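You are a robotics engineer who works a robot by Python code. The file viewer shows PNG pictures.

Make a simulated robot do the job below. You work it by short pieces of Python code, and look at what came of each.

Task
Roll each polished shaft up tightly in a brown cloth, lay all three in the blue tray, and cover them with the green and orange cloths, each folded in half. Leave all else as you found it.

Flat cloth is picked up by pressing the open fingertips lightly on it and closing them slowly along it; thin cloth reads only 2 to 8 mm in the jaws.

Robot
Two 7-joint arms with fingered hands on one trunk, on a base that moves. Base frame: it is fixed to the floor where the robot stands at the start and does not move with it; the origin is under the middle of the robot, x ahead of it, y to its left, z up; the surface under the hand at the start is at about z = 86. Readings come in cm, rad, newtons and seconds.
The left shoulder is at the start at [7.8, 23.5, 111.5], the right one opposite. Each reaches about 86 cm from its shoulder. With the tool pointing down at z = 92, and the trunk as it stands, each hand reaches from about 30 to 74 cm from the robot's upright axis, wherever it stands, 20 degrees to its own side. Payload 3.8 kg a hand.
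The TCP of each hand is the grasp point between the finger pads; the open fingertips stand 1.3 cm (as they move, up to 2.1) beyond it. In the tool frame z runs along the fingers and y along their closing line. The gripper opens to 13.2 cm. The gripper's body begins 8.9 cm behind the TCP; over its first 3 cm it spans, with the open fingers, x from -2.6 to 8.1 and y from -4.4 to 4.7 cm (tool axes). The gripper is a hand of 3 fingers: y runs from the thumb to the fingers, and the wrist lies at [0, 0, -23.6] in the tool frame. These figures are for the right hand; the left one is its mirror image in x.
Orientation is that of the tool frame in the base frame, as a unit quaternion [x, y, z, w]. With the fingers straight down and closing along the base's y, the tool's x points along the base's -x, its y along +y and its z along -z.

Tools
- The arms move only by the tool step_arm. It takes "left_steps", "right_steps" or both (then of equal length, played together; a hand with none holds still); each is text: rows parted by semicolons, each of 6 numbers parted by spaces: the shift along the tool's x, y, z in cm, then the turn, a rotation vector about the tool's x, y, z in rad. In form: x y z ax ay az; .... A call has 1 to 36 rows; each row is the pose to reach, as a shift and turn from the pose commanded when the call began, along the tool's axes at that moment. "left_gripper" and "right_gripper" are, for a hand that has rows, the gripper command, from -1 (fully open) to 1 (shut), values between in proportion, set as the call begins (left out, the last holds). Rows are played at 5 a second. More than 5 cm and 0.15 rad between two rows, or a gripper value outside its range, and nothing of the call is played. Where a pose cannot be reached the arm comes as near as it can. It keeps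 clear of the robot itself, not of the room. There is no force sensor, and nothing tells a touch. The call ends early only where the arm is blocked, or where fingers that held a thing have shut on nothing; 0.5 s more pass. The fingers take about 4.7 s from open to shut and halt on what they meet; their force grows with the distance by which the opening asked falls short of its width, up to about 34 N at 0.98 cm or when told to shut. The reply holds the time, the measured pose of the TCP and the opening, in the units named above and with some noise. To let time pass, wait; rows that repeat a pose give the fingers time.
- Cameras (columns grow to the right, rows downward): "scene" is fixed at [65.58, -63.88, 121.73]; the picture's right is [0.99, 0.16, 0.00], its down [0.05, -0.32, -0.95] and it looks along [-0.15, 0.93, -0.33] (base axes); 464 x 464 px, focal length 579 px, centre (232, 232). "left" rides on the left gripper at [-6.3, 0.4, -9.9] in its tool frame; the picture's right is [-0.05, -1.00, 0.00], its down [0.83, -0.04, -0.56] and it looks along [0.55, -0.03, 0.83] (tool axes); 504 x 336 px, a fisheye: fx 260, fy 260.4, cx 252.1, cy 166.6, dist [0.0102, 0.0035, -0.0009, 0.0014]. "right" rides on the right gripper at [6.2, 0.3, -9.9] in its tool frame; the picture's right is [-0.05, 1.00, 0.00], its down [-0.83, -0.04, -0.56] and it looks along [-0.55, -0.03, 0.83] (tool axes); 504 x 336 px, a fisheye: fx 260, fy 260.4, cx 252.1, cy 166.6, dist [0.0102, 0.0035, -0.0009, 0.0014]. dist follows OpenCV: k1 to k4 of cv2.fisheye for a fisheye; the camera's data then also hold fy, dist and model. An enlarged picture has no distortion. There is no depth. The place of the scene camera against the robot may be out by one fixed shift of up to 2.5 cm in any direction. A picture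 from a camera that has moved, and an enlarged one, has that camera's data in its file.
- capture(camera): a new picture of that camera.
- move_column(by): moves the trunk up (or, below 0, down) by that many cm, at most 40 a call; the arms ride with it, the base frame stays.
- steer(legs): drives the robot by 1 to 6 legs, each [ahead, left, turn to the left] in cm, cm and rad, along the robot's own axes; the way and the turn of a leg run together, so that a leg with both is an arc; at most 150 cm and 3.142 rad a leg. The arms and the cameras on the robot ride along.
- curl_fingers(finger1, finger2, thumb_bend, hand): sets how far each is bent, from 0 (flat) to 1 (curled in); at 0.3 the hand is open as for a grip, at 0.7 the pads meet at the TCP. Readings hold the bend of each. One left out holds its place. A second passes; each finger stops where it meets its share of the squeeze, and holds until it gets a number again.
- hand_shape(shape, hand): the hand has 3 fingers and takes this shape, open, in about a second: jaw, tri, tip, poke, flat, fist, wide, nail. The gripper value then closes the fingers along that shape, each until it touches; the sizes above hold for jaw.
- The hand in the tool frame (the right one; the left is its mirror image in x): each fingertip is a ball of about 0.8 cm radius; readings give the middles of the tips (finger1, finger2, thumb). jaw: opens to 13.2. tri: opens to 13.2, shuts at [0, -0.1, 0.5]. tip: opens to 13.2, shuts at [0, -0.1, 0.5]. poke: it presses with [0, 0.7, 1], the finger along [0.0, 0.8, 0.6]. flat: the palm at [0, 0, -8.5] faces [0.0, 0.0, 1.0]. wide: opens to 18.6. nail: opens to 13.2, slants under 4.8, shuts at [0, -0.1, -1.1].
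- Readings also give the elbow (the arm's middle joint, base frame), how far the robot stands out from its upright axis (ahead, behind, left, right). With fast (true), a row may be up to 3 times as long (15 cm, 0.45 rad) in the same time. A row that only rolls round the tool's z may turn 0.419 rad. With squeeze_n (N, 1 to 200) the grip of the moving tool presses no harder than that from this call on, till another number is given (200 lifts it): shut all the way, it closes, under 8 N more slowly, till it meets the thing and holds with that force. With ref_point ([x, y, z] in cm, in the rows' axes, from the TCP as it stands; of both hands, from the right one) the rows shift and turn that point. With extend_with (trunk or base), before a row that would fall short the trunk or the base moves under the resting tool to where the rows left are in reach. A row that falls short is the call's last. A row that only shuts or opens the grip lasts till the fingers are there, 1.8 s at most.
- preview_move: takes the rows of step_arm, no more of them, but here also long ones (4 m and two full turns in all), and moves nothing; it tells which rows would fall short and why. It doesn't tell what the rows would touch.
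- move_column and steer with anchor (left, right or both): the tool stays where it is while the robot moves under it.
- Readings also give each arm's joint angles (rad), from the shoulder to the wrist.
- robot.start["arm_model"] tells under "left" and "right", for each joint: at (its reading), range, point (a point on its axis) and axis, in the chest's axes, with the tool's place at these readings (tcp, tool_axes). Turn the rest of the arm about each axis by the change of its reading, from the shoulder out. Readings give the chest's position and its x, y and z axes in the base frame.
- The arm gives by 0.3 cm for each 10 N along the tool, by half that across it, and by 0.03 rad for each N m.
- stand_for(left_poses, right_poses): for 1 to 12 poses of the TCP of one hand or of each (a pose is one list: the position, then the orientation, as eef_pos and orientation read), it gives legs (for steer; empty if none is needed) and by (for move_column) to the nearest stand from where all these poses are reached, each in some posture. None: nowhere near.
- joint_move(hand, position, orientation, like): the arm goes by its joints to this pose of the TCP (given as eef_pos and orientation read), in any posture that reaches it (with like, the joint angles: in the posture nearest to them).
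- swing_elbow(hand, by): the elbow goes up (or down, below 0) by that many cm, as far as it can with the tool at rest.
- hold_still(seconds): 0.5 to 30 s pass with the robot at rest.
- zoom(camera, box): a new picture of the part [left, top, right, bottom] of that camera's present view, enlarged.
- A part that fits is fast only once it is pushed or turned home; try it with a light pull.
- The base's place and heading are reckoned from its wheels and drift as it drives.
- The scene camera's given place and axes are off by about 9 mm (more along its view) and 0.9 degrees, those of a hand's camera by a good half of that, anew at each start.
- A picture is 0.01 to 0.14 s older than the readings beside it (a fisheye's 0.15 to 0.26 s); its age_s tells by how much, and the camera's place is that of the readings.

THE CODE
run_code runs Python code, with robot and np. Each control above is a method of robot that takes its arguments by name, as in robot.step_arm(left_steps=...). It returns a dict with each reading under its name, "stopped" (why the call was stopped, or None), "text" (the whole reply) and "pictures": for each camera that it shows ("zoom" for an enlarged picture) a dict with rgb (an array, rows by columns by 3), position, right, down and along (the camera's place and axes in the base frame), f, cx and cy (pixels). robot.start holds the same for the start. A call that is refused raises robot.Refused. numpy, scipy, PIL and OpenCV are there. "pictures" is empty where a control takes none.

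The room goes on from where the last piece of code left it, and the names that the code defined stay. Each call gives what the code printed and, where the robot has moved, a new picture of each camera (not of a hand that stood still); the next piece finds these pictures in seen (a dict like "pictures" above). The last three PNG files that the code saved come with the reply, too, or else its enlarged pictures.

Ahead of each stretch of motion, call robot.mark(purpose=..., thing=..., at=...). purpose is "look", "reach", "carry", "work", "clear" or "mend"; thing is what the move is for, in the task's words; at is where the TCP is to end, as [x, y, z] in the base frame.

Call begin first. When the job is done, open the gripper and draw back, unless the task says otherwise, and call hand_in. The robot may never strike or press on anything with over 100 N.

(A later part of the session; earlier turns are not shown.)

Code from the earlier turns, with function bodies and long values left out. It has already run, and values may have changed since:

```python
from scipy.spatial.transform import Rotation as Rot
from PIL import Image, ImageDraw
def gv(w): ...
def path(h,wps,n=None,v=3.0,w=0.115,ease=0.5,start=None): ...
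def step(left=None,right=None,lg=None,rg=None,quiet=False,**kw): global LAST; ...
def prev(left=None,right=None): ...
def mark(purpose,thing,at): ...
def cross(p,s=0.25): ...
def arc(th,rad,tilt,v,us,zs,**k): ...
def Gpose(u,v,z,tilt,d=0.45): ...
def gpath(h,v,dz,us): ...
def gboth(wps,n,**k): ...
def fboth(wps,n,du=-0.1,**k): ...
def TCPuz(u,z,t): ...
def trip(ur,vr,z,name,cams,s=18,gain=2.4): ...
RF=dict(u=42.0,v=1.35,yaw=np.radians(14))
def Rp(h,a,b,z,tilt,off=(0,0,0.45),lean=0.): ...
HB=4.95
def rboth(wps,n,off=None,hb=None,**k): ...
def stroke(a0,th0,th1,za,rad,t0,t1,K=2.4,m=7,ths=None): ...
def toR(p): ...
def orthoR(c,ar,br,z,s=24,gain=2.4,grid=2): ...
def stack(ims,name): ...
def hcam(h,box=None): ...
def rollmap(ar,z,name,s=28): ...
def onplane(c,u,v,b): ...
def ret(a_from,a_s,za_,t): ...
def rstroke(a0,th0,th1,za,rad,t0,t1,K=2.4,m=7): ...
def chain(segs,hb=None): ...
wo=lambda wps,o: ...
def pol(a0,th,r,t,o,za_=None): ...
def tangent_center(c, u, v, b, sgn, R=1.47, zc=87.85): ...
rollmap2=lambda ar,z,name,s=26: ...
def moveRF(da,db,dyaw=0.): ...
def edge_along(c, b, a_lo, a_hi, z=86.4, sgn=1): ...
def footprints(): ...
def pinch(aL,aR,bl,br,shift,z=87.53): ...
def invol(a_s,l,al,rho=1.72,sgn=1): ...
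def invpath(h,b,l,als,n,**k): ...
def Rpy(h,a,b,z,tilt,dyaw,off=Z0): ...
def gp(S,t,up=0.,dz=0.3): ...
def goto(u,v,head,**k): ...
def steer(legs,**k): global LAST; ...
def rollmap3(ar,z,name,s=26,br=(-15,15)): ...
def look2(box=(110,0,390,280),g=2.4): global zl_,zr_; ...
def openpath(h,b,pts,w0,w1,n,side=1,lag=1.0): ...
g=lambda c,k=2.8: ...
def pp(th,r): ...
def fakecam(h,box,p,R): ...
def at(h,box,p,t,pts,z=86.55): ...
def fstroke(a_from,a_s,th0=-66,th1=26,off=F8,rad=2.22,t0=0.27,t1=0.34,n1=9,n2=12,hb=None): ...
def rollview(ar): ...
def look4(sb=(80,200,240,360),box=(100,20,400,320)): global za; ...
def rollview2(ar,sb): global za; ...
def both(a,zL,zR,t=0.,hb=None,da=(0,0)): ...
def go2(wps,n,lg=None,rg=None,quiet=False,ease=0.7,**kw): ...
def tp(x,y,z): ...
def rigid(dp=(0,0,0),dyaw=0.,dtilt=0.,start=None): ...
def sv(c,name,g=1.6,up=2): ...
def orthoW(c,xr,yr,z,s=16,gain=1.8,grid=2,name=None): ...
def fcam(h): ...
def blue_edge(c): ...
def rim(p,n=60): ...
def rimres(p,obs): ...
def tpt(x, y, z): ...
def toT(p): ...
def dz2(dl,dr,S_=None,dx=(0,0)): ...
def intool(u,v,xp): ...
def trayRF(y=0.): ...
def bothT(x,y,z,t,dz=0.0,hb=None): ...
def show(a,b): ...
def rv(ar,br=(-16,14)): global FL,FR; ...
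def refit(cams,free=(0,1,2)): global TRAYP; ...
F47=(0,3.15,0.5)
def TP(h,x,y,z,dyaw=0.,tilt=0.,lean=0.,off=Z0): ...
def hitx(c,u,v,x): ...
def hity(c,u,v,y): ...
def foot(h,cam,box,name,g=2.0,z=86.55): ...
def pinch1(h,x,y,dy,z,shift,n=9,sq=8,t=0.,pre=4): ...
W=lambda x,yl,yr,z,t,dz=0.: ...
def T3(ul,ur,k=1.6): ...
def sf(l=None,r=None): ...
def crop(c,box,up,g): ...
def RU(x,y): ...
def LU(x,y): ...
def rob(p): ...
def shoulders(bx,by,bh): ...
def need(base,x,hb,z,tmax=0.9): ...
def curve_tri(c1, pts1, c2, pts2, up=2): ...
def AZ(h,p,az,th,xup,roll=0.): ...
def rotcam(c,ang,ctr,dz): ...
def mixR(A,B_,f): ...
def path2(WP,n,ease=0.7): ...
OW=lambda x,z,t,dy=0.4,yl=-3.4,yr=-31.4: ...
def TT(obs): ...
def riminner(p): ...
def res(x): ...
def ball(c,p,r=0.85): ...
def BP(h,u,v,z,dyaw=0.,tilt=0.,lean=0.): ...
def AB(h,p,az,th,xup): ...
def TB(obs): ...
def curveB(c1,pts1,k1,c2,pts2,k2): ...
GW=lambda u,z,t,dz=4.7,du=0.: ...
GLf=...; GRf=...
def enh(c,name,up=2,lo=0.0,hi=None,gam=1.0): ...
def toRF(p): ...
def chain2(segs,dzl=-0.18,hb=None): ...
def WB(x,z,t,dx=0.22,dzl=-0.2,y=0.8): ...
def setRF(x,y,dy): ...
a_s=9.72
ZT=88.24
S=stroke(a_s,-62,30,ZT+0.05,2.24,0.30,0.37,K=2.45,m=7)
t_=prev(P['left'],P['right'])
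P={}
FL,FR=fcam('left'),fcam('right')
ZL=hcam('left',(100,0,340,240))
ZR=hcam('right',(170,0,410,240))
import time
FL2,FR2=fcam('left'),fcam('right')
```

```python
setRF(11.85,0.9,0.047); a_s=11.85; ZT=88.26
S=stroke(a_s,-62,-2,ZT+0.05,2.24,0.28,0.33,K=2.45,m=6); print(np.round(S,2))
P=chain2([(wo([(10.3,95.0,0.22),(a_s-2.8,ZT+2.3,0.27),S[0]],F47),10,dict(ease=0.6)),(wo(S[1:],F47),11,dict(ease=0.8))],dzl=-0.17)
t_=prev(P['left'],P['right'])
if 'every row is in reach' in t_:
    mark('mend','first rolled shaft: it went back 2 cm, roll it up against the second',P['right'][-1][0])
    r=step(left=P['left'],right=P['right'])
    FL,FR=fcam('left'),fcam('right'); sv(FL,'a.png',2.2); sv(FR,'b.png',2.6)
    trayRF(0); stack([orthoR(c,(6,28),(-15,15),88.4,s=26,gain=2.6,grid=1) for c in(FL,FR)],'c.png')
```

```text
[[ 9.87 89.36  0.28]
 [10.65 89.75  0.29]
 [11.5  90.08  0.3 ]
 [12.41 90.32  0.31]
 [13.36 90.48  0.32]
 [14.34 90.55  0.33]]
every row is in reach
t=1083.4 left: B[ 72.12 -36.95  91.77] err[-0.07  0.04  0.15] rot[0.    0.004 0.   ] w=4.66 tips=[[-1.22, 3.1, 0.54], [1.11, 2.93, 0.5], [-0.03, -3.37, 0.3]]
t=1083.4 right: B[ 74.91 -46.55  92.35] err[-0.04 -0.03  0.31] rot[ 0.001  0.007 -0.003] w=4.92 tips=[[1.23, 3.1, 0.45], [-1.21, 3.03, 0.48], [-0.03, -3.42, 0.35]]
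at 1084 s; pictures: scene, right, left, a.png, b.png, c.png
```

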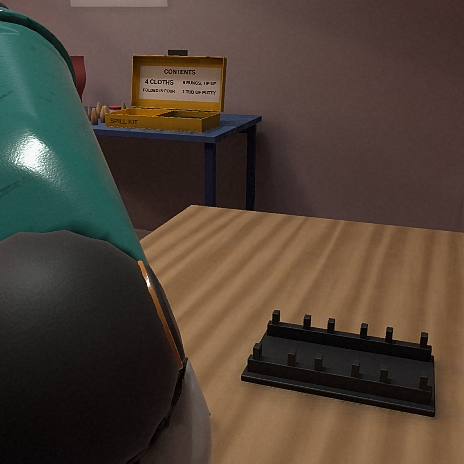

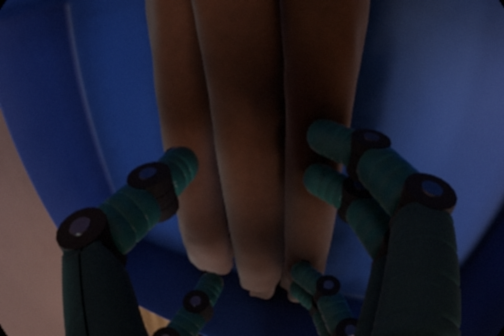

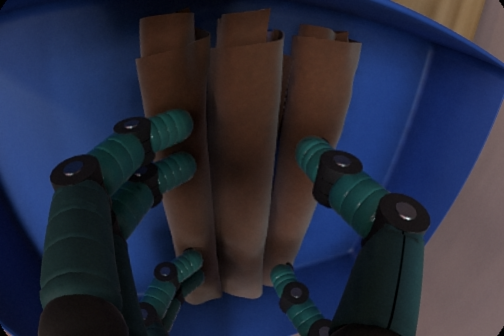

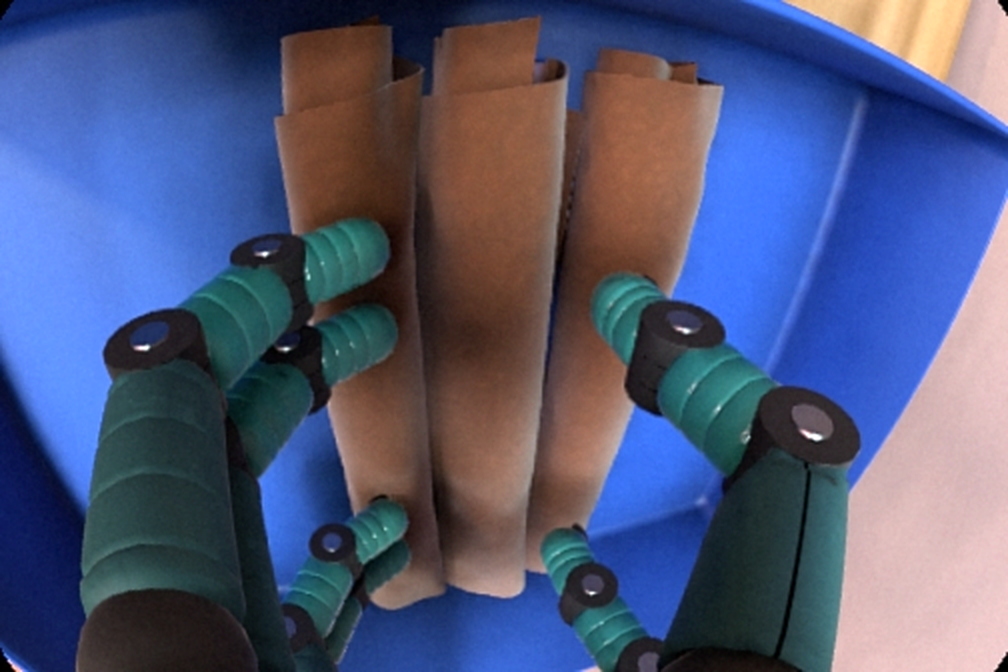

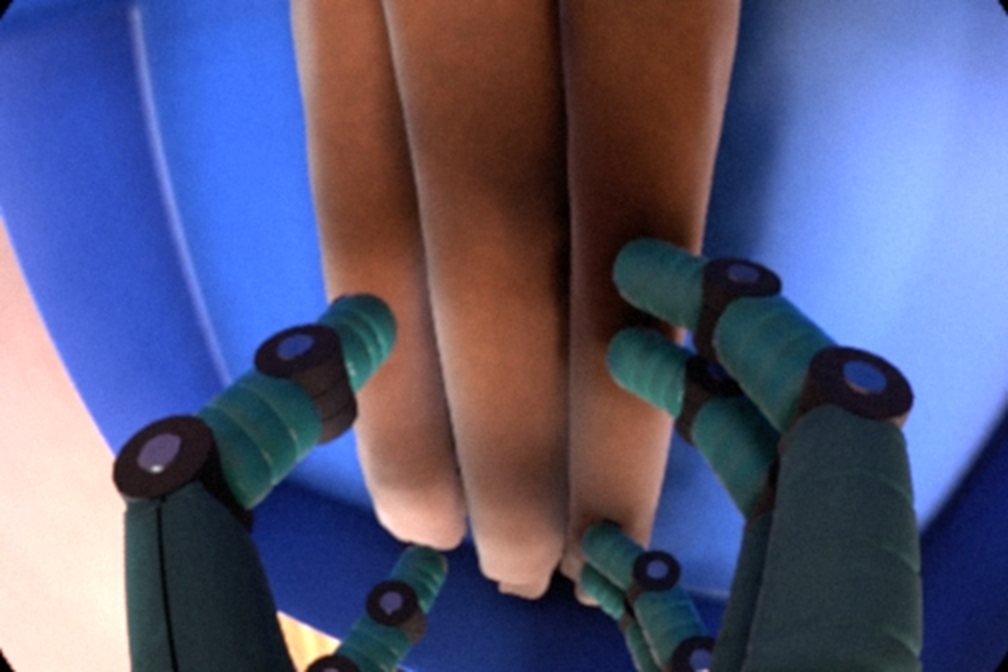

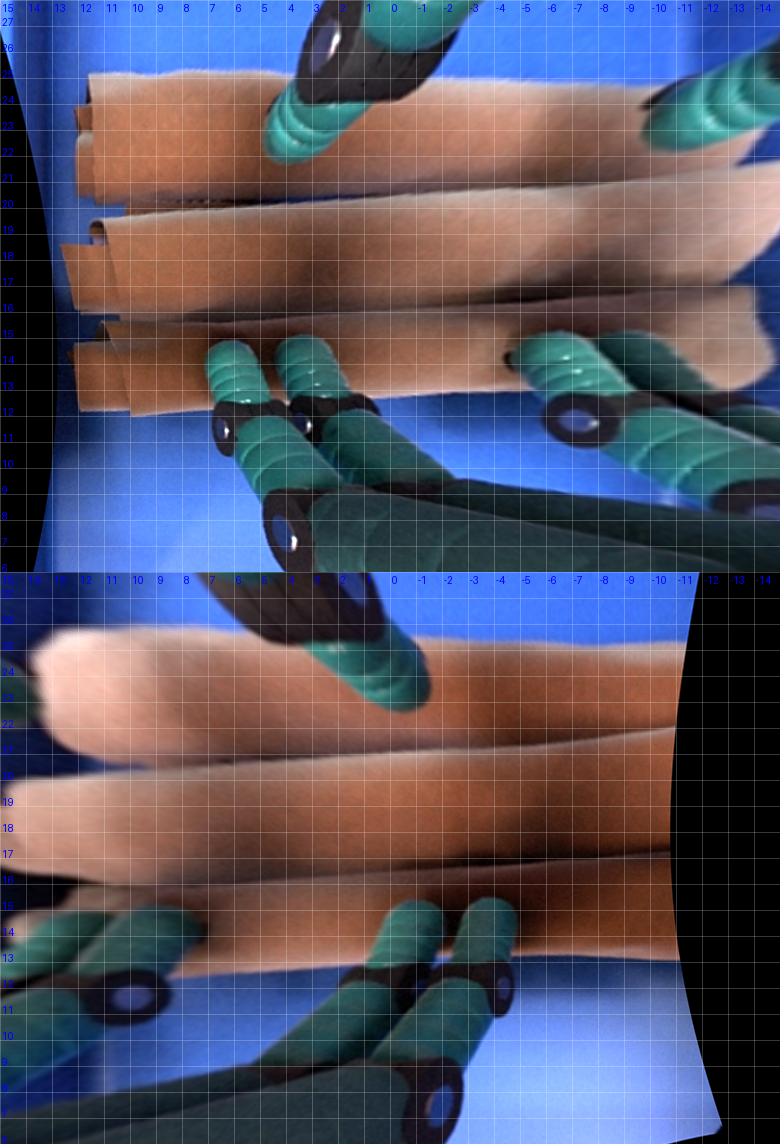

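```python
RF.update(u=0,v=0,yaw=0)
a_=orthoR(GLf,(22,62),(-36,4),86.55,s=15,gain=1.6); b_=orthoR(GRf,(22,62),(-36,4),86.55,s=15,gain=1.9); trayRF(0)
W_=Image.new('RGB',(a_.width*2,a_.height)); W_.paste(a_,(0,0)); W_.paste(b_,(a_.width,0)); W_.save('c.png')
def P7(p): return [float(x) for x in list(p[0])+list(Rot.from_matrix(p[1]).as_quat())]
gl,gr=BP('left',38,-6.5,87.4,-0.12),BP('right',35.7,-25.8,87.6,-0.12)
gl2,gr2=BP('left',39,-6.5,117,-0.12,0.15),BP('right',36.7,-25.8,117,-0.12,0.15)
r_=robot.stand_for(left_poses=[P7(gl),P7(gl2)],right_poses=[P7(gr),P7(gr2)]); print(r_['text'])
```

```text
legs: [[0.0, 7.5, 0.0]]
by: 0.0
at 1084 s; pictures: scene, c.png
```

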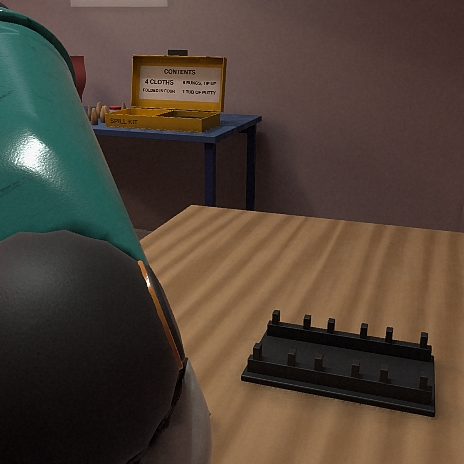

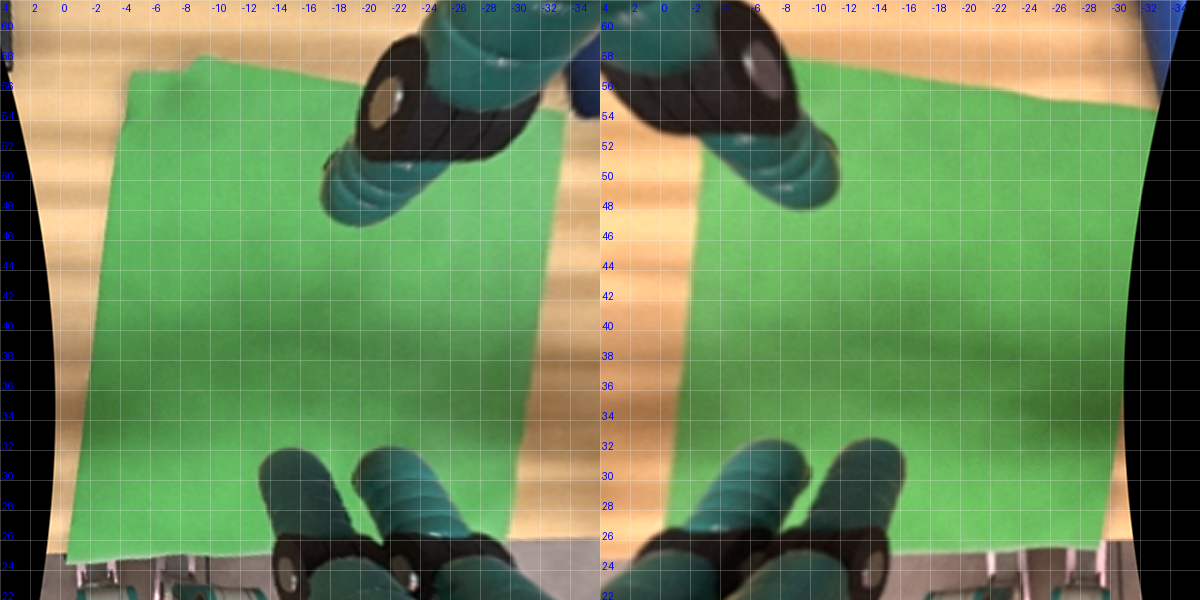

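```python
setRF(11.85,0.9,0.047); P={}
for h,sg,dz in(('left',1,-0.17),('right',-1,0)):
    P[h]=path(h,[Rp(h,14.36,sg*HB,91.4+dz,0.33,F47)],n=4,ease=0.7)
    P[h]+=path(h,[TP(h,15.5,sg*6.0+0.8,97.0,0,0.26),TP(h,11.5,sg*7.5+1.5,104.0,0,0.16)],n=9,ease=0.6,start=P[h][-1])
mark('clear','three rolled shafts in the blue tray',P['right'][-1][0])
r=step(left=P['left'],right=P['right'])
FL,FR=fcam('left'),fcam('right')
ZL=hcam('left',(150,10,390,250)); ZR=hcam('right',(120,10,360,250))
enh(ZL,'a.png',2.0); enh(ZR,'b.png',2.0)
trayRF(0); stack([orthoR(c,(8,30),(-16,16),88.6,s=24,gain=2.6) for c in(FL,FR)],'c.png'); p_=refit([FL,FR])
```

```text
t=1087.3 left: B[ 66.24 -35.36 103.75] err[-0.02  0.01  0.  ] rot[-0.003  0.003 -0.001] w=4.82 tips=[[-1.17, 3.15, 0.45], [1.16, 3.24, 0.49], [-0.03, -3.37, 0.3]]
t=1087.3 right: B[ 69.73 -50.04 104.03] err[ 0.02 -0.06  0.03] rot[-0.002 -0.002  0.   ] w=5.0 tips=[[1.17, 3.3, 0.51], [-1.27, 3.26, 0.5], [-0.03, -3.42, 0.35]]
fit [ 66.296 -54.243   0.061  18.315  13.847  94.902] was [ 66.546 -54.326   0.061  18.315  13.847  94.902] 1165 1788
at 1088 s; pictures: scene, right, left, a.png, b.png, c.png
```

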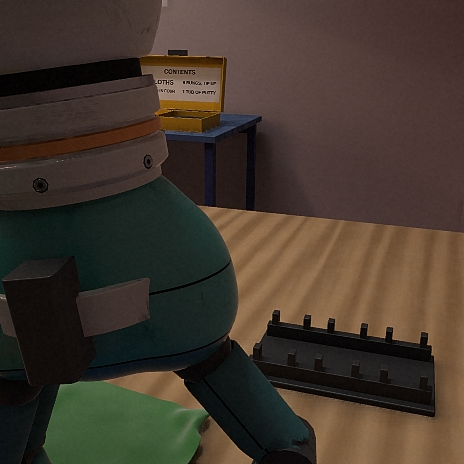

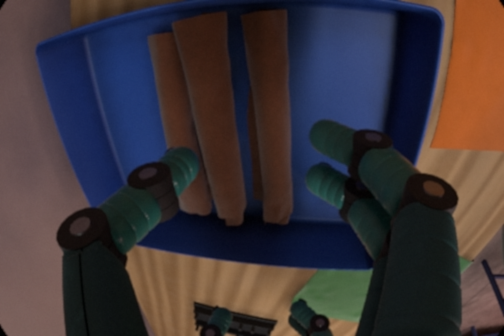

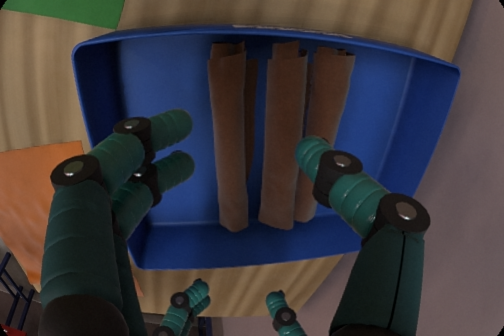

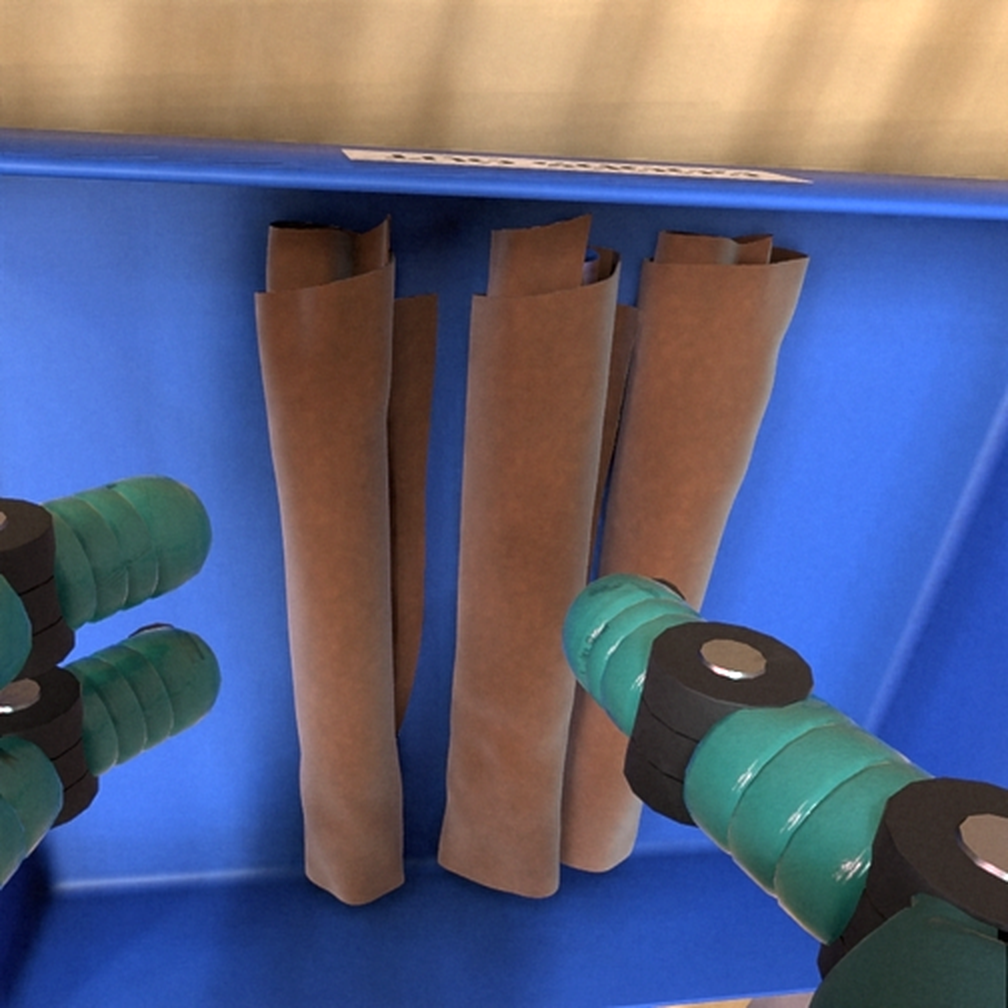

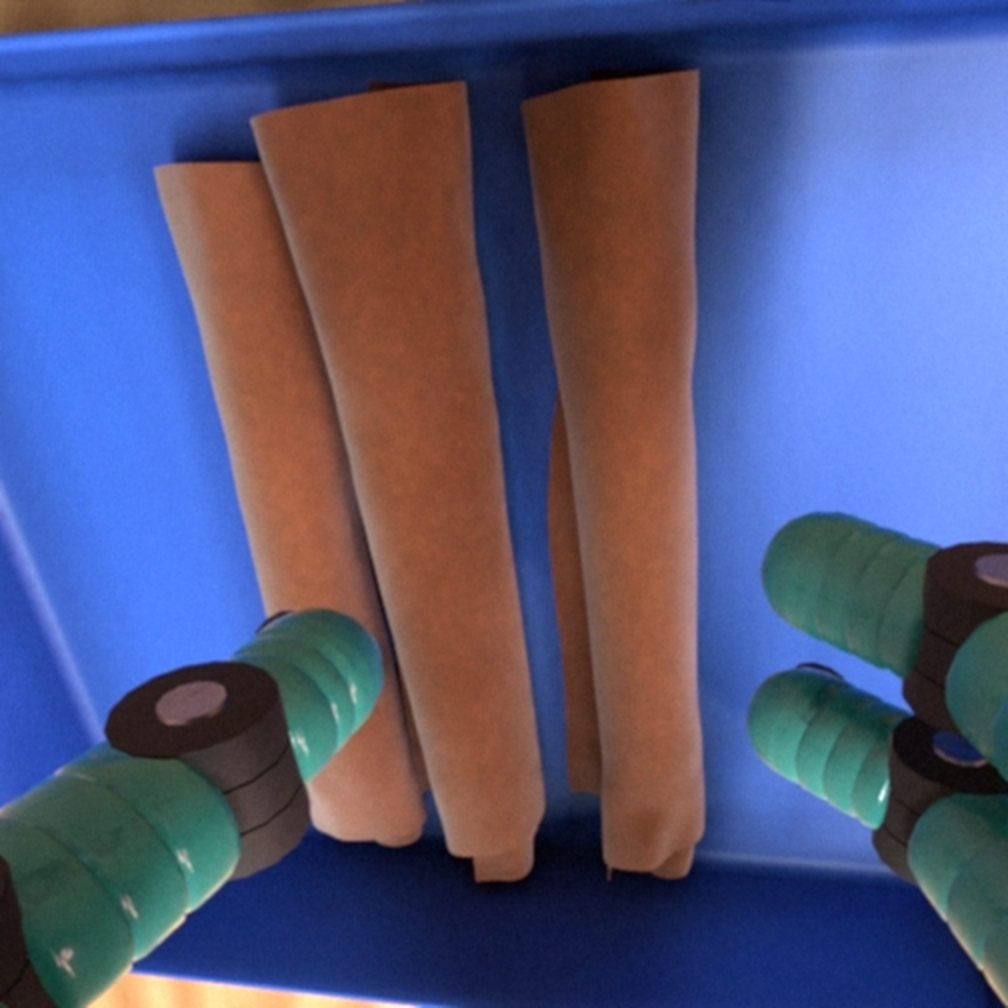

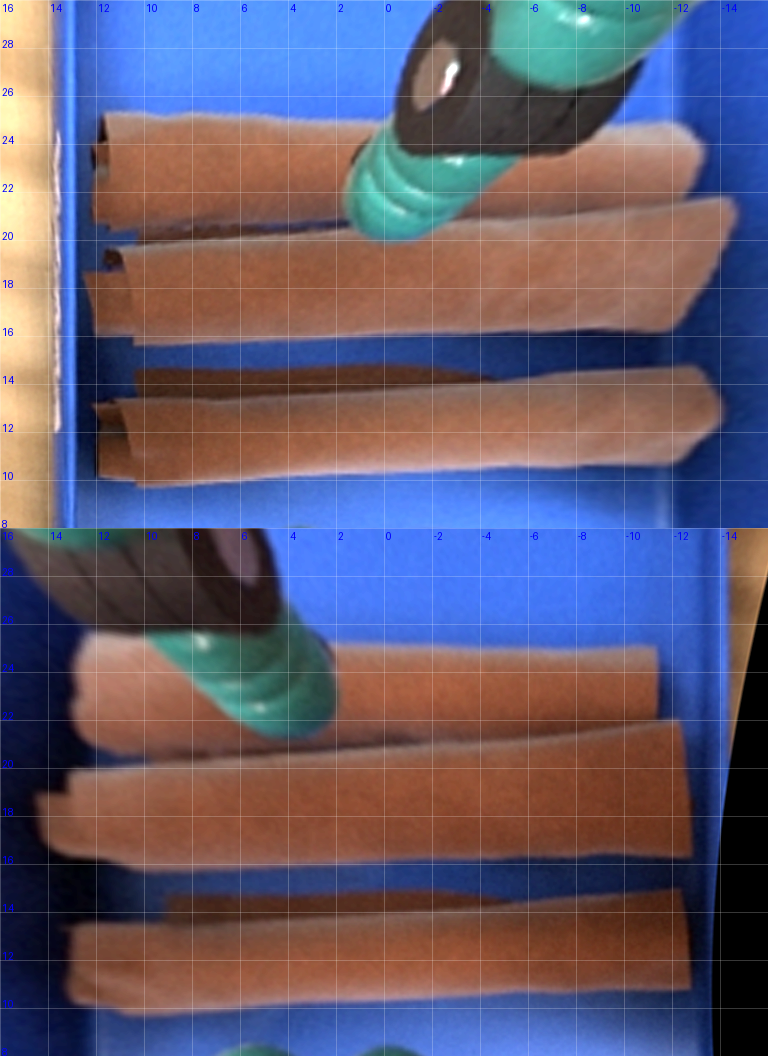

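```python
print('A tail left corner',TT([(ZL,637,307,2),(ZR,428,792,2)]))
print('B tail left corner',TT([(ZL,437,295,2),(ZR,570,792,2)]))
print('A right end far',TT([(ZL,558,893,2),(ZR,251,117,2)]))
print('A right end near',TT([(ZL,439,863,2),(ZR,467,82,2)]))
print('A inner corner',TT([(ZL,590,215,2),(ZR,475,882,2)]))
print('B inner corner',TT([(ZL,388,215,2),(ZR,609,881,2)]))
z_=hcam('left',(250,20,370,140)); enh(z_,'a.png',2.0)
z2_=hcam('left',(200,160,330,290)); enh(z2_,'b.png',2.0)
z3_=hcam('right',(140,0,300,160)); enh(z3_,'c.png',2.0)
```

```text
A tail left corner (array([20.48, 10.16, 88.39]), array([0.13, 0.13]))
B tail left corner (array([14.86, 10.17, 87.64]), array([0.02, 0.02]))
A right end far (array([ 21.03, -12.26,  90.54]), array([0.06, 0.06]))
A right end near (array([ 16.49, -12.74,  87.94]), array([0.08, 0.08]))
A inner corner (array([18.13, 12.68, 90.41]), array([0.04, 0.04]))
B inner corner (array([13.06, 12.43, 89.92]), array([0.02, 0.02]))
at 1088 s; pictures: a.png, b.png, c.png
```

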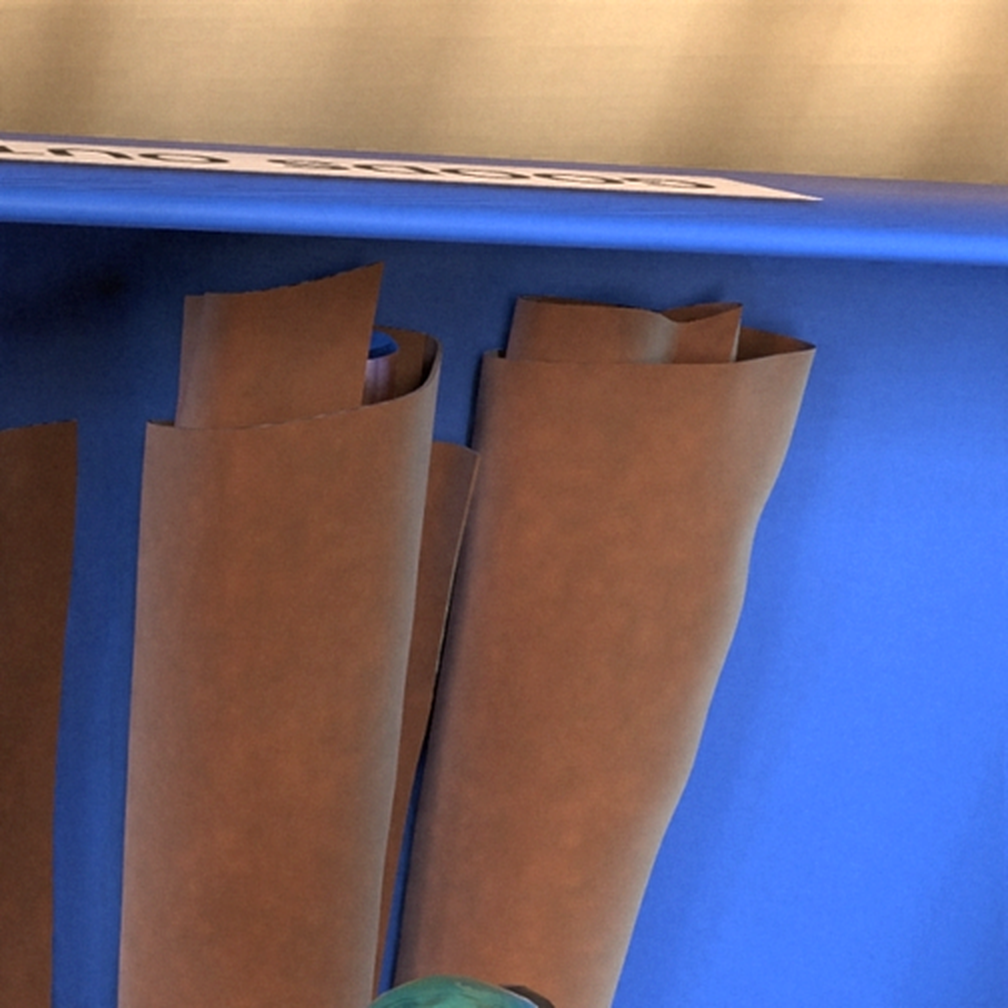

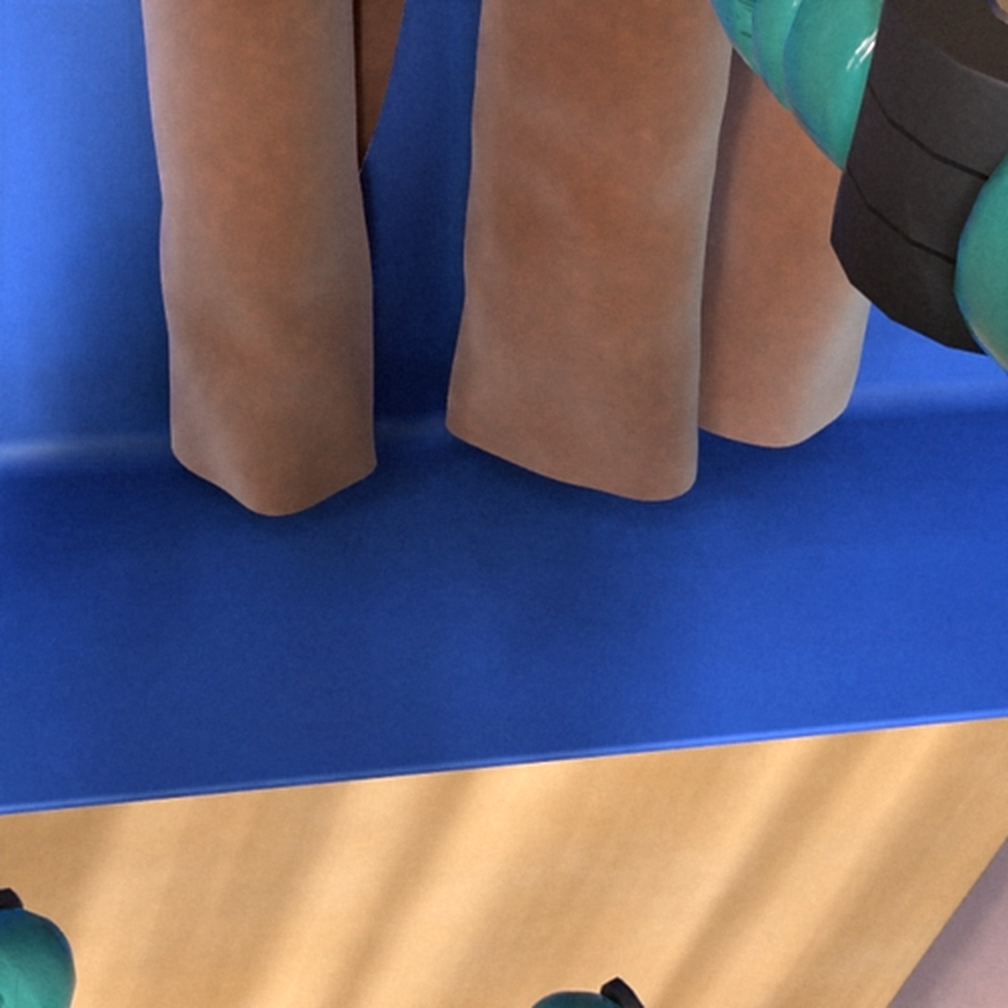

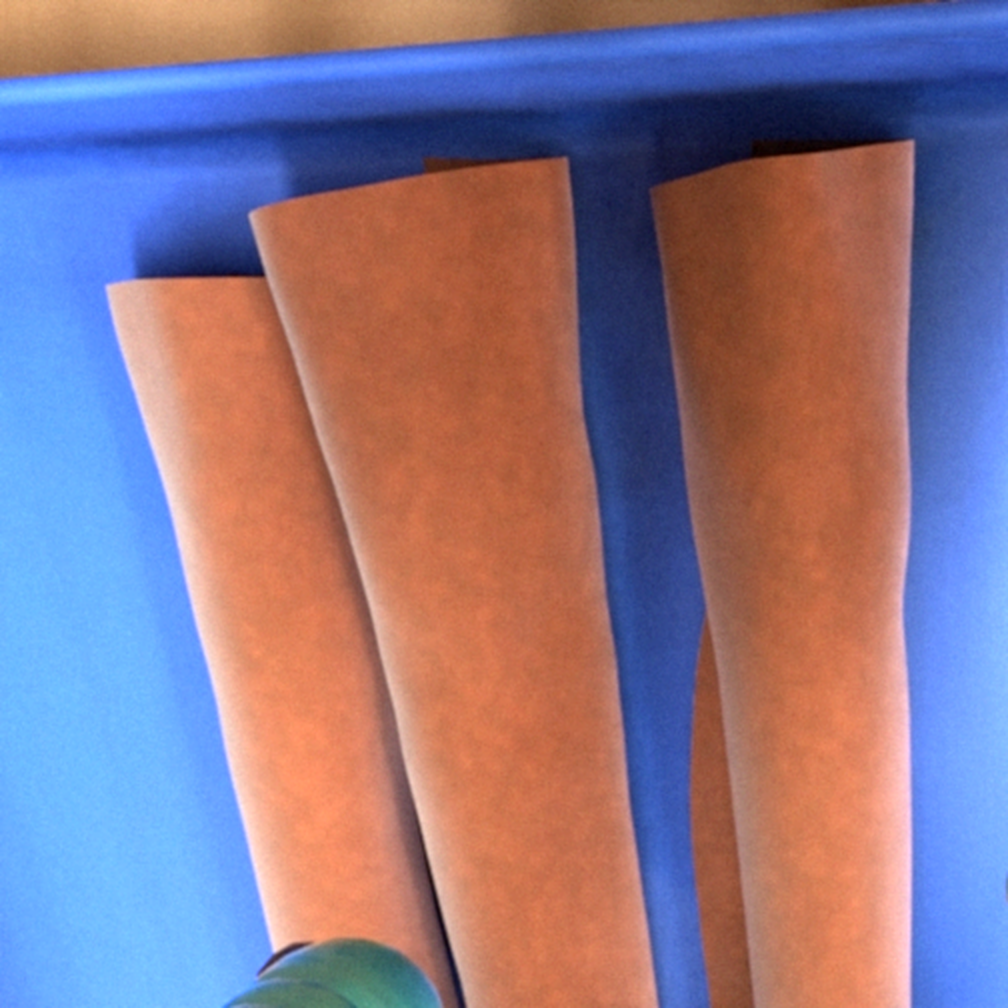

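```python
PL,PR=path2([WB(11.7,96.0,0.13,dx=0.25),WB(11.8,91.0,0.12,dx=0.25),WB(11.8,88.75,0.12,dx=0.25)],n=12,ease=0.85)
t_=prev(PL,PR)
if 'every row is in reach' in t_:
    mark('mend','first rolled shaft: make room to roll its tail under',PR[-1][0])
    r=step(left=PL,right=PR)
    G=WB(11.95,88.68,0.12,dx=0.25)
    r=go2([G],n=7,lg=gv(1.0),rg=gv(1.0),squeeze_n=30)
    if r['left_grip_width']>2 and r['right_grip_width']>2:
        PL,PR=path2([WB(11.7,89.5,0.11),WB(10.5,89.45,0.02),WB(9.9,88.55,0.0)],n=8,ease=0.8)
        r=step(left=PL,right=PR)
        r=go2([WB(9.9,88.5,0.0)],n=5,lg=gv(4.75),rg=gv(4.85),ease=0.1,squeeze_n=200)
    FL,FR=fcam('left'),fcam('right'); sv(FL,'a.png',2.4); sv(FR,'b.png',2.8)
    trayRF(0); stack([orthoR(c,(3,20),(-15,14),88.4,s=30,gain=2.8,grid=1) for c in(FL,FR)],'c.png')
```

```text
every row is in reach
t=1090.2 left: B[ 67.   -38.51  88.27] err[-0.04  0.   -0.03] rot[-0.006 -0.002 -0.   ] w=4.82 tips=[[-1.17, 3.15, 0.45], [1.16, 3.24, 0.49], [-0.03, -3.37, 0.3]]
t=1090.2 right: B[ 69.88 -48.07  88.79] err[ 0.05 -0.01  0.04] rot[-0.008 -0.001 -0.003] w=5.0 tips=[[1.17, 3.3, 0.51], [-1.27, 3.26, 0.5], [-0.03, -3.42, 0.35]]
t=1092.7 left: B[ 67.1  -38.46  88.25] err[-0.08  0.03  0.02] rot[ 0.001 -0.     0.   ] w=2.54 tips=[[-1.19, 1.95, 0.46], [1.27, 2.19, 0.51], [0.02, -2.34, 0.36]]
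t=1092.7 right: B[ 69.93 -47.99  88.98] err[-0.05  0.03  0.3 ] rot[-0.006 -0.002 -0.   ] w=2.75 tips=[[1.24, 1.97, 0.46], [-1.22, 2.18, 0.55], [-0.02, -2.4, 0.46]]
t=1094.9 left: B[ 65.22 -38.92  88.27] err[0.01 0.02 0.17] rot[-0.007 -0.004  0.006] w=2.54 tips=[[-1.19, 1.95, 0.46], [1.27, 2.19, 0.51], [0.02, -2.34, 0.36]]
t=1094.9 right: B[ 68.1  -48.48  89.07] err[0.15 0.01 0.52] rot[-0.001 -0.004  0.003] w=2.74 tips=[[1.24, 1.97, 0.46], [-1.22, 2.18, 0.55], [-0.02, -2.4, 0.46]]
t=1097.0 left: B[ 65.19 -38.92  88.08] err[-0.02  0.02  0.03] rot[-0.004 -0.002  0.006] w=4.86 tips=[[-1.21, 3.06, 0.53], [1.19, 3.17, 0.47], [0.03, -3.26, 0.4]]
t=1097.0 right: B[ 67.93 -48.51  88.54] err[-0.01 -0.02  0.04] rot[-0.002  0.004  0.   ] w=4.99 tips=[[1.23, 3.37, 0.56], [-1.14, 3.23, 0.6], [-0.01, -3.39, 0.46]]
at 1097 s; pictures: scene, right, left, a.png, b.png, c.png
```

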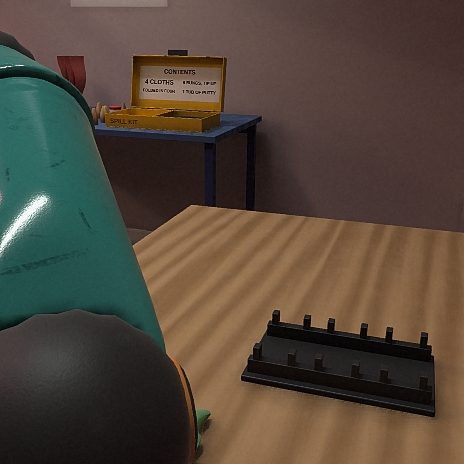

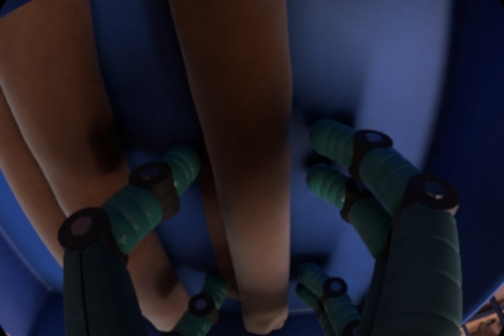

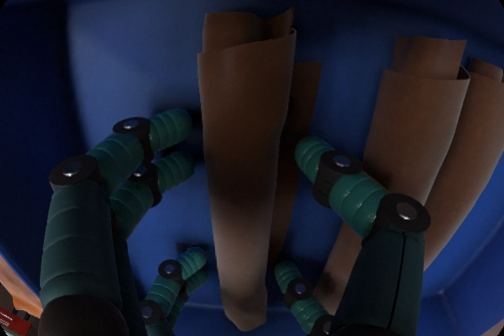

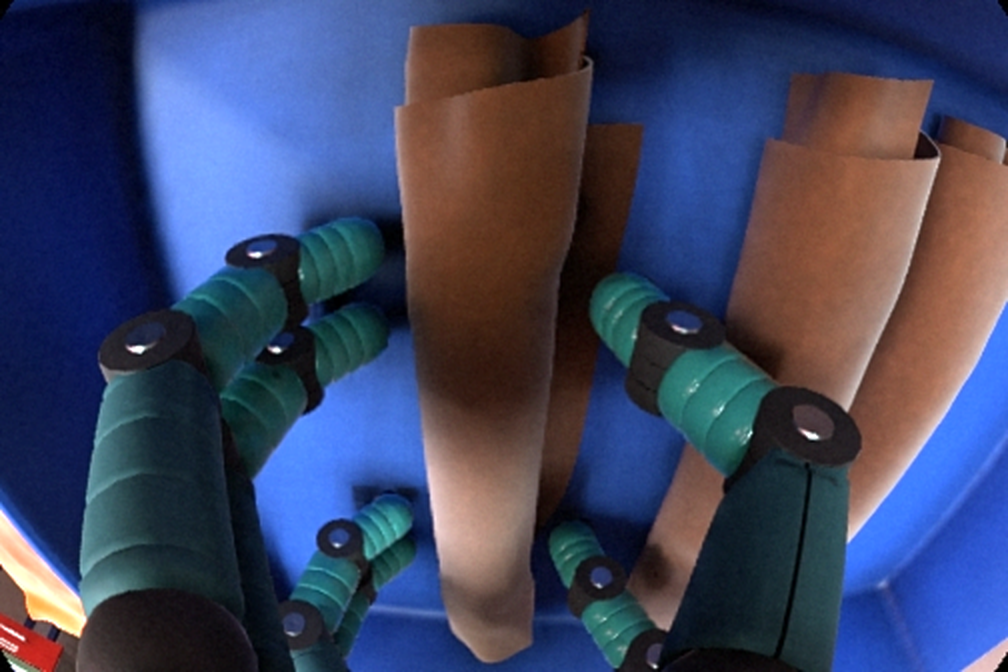

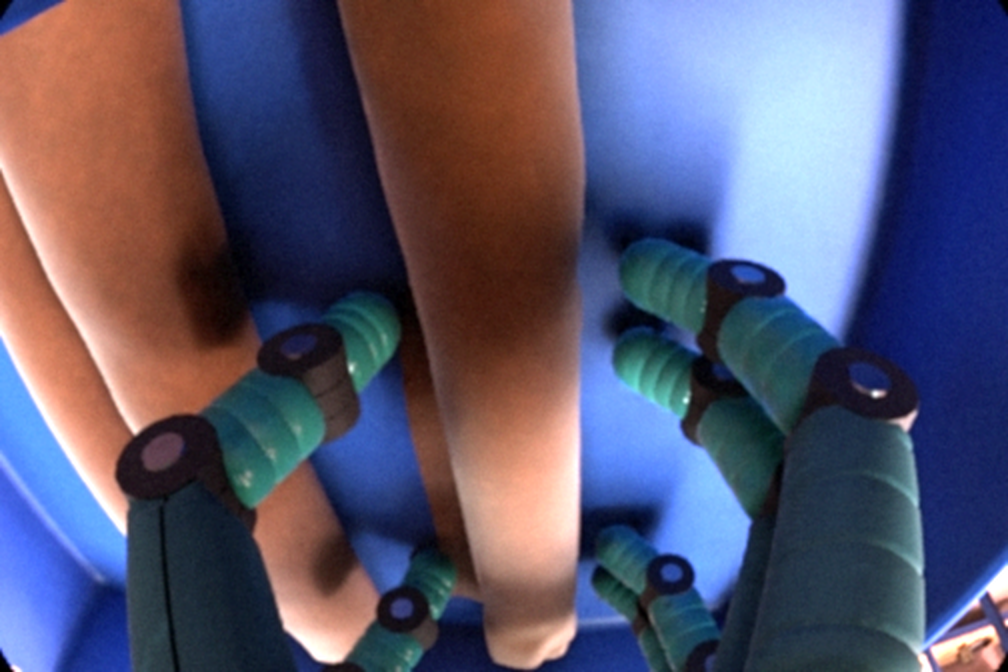

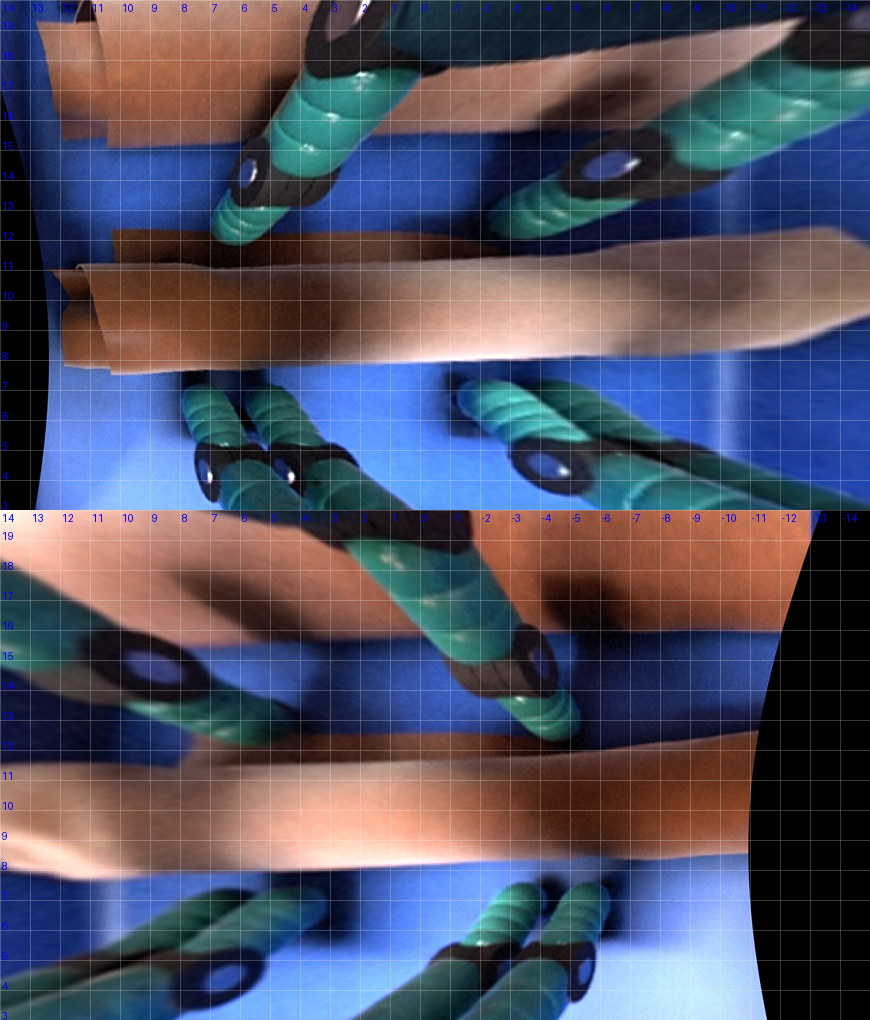

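```python
setRF(9.8,0.8,0.055); a_s=9.8; ZT=88.28
S=stroke(a_s,-63,12,ZT+0.05,2.24,0.25,0.33,K=2.45,m=7); print(np.round(S,2))
P=chain2([(wo([(6.7,89.1,0.08),(7.0,ZT+1.5,0.19),S[0]],F47),6,dict(ease=0.5)),(wo(S[1:],F47),12,dict(ease=0.8)),(wo([(S[-1][0]+0.08,91.3,0.33)],F47),4,dict(ease=0.8))],dzl=-0.17)
for p,R_ in P['left'][:9]: print(toT(p+R_@np.array(F47)).round(2),toT(p+R_@np.array([0,-3.3,0.4])).round(2))
t_=prev(P['left'],P['right'])
if 'every row is in reach' in t_:
    mark('work','first rolled shaft: roll its tail under',P['right'][-5][0])
    r=step(left=P['left'],right=P['right'])
    P={h:path(h,[TP(h,15.0,sg*6.0+0.8,97.0,0,0.26),TP(h,10.5,sg*7.5+1.5,104.0,0,0.16)],n=9,ease=0.6) for h,sg in(('left',1),('right',-1))}
    mark('clear','three rolled shafts in the blue tray',P['right'][-1][0])
    r=step(left=P['left'],right=P['right'])
    FL,FR=fcam('left'),fcam('right')
    ZL=hcam('left',(150,10,390,250)); ZR=hcam('right',(120,10,360,250))
    enh(ZL,'a.png',2.0); enh(ZR,'b.png',2.0)
    trayRF(0); stack([orthoR(c,(8,30),(-16,16),88.6,s=24,gain=2.6) for c in(FL,FR)],'c.png')
```

```text
[[ 7.8  89.35  0.25]
 [ 8.61 89.75  0.26]
 [ 9.49 90.1   0.28]
 [10.44 90.35  0.29]
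 [11.43 90.51  0.3 ]
 [12.45 90.57  0.32]
 [13.48 90.57  0.33]]
[ 6.36  5.71 87.98] [12.81  5.83 88.25]
[ 6.33  5.63 88.51] [12.75  5.91 89.03]
[ 6.39  5.6  89.01] [12.77  5.95 89.86]
[ 6.55  5.61 89.37] [12.88  5.95 90.56]
[ 6.91  5.63 89.23] [13.18  5.97 90.72]
[ 7.44  5.66 88.93] [13.65  6.   90.62]
[ 7.6   5.66 89.02] [13.81  6.01 90.73]
[ 7.91  5.68 89.18] [14.11  6.02 90.92]
[ 8.35  5.71 89.38] [14.54  6.05 91.17]
every row is in reach
t=1101.9 left: B[ 71.33 -37.15  92.36] err[-0.07  0.01 -0.01] rot[-0.004  0.004 -0.   ] w=4.81 tips=[[-1.22, 3.09, 0.54], [1.2, 3.4, 0.61], [0.03, -3.26, 0.4]]
t=1101.9 right: B[ 74.24 -46.71  92.83] err[ 0.01 -0.04  0.04] rot[-0.003  0.004 -0.003] w=4.92 tips=[[1.15, 3.31, 0.62], [-1.14, 3.23, 0.6], [-0.01, -3.39, 0.46]]
t=1104.4 left: B[ 65.32 -35.54 103.67] err[ 0.03  0.05 -0.08] rot[-0.002 -0.002  0.003] w=4.79 tips=[[-1.22, 3.09, 0.54], [1.21, 3.21, 0.6], [0.03, -3.26, 0.4]]
t=1104.4 right: B[ 68.7  -50.18 103.93] err[-0.03  0.02 -0.07] rot[-0.004 -0.003  0.003] w=4.88 tips=[[1.15, 3.31, 0.62], [-1.17, 3.23, 0.47], [-0.01, -3.39, 0.46]]
at 1104 s; pictures: scene, right, left, a.png, b.png, c.png
```

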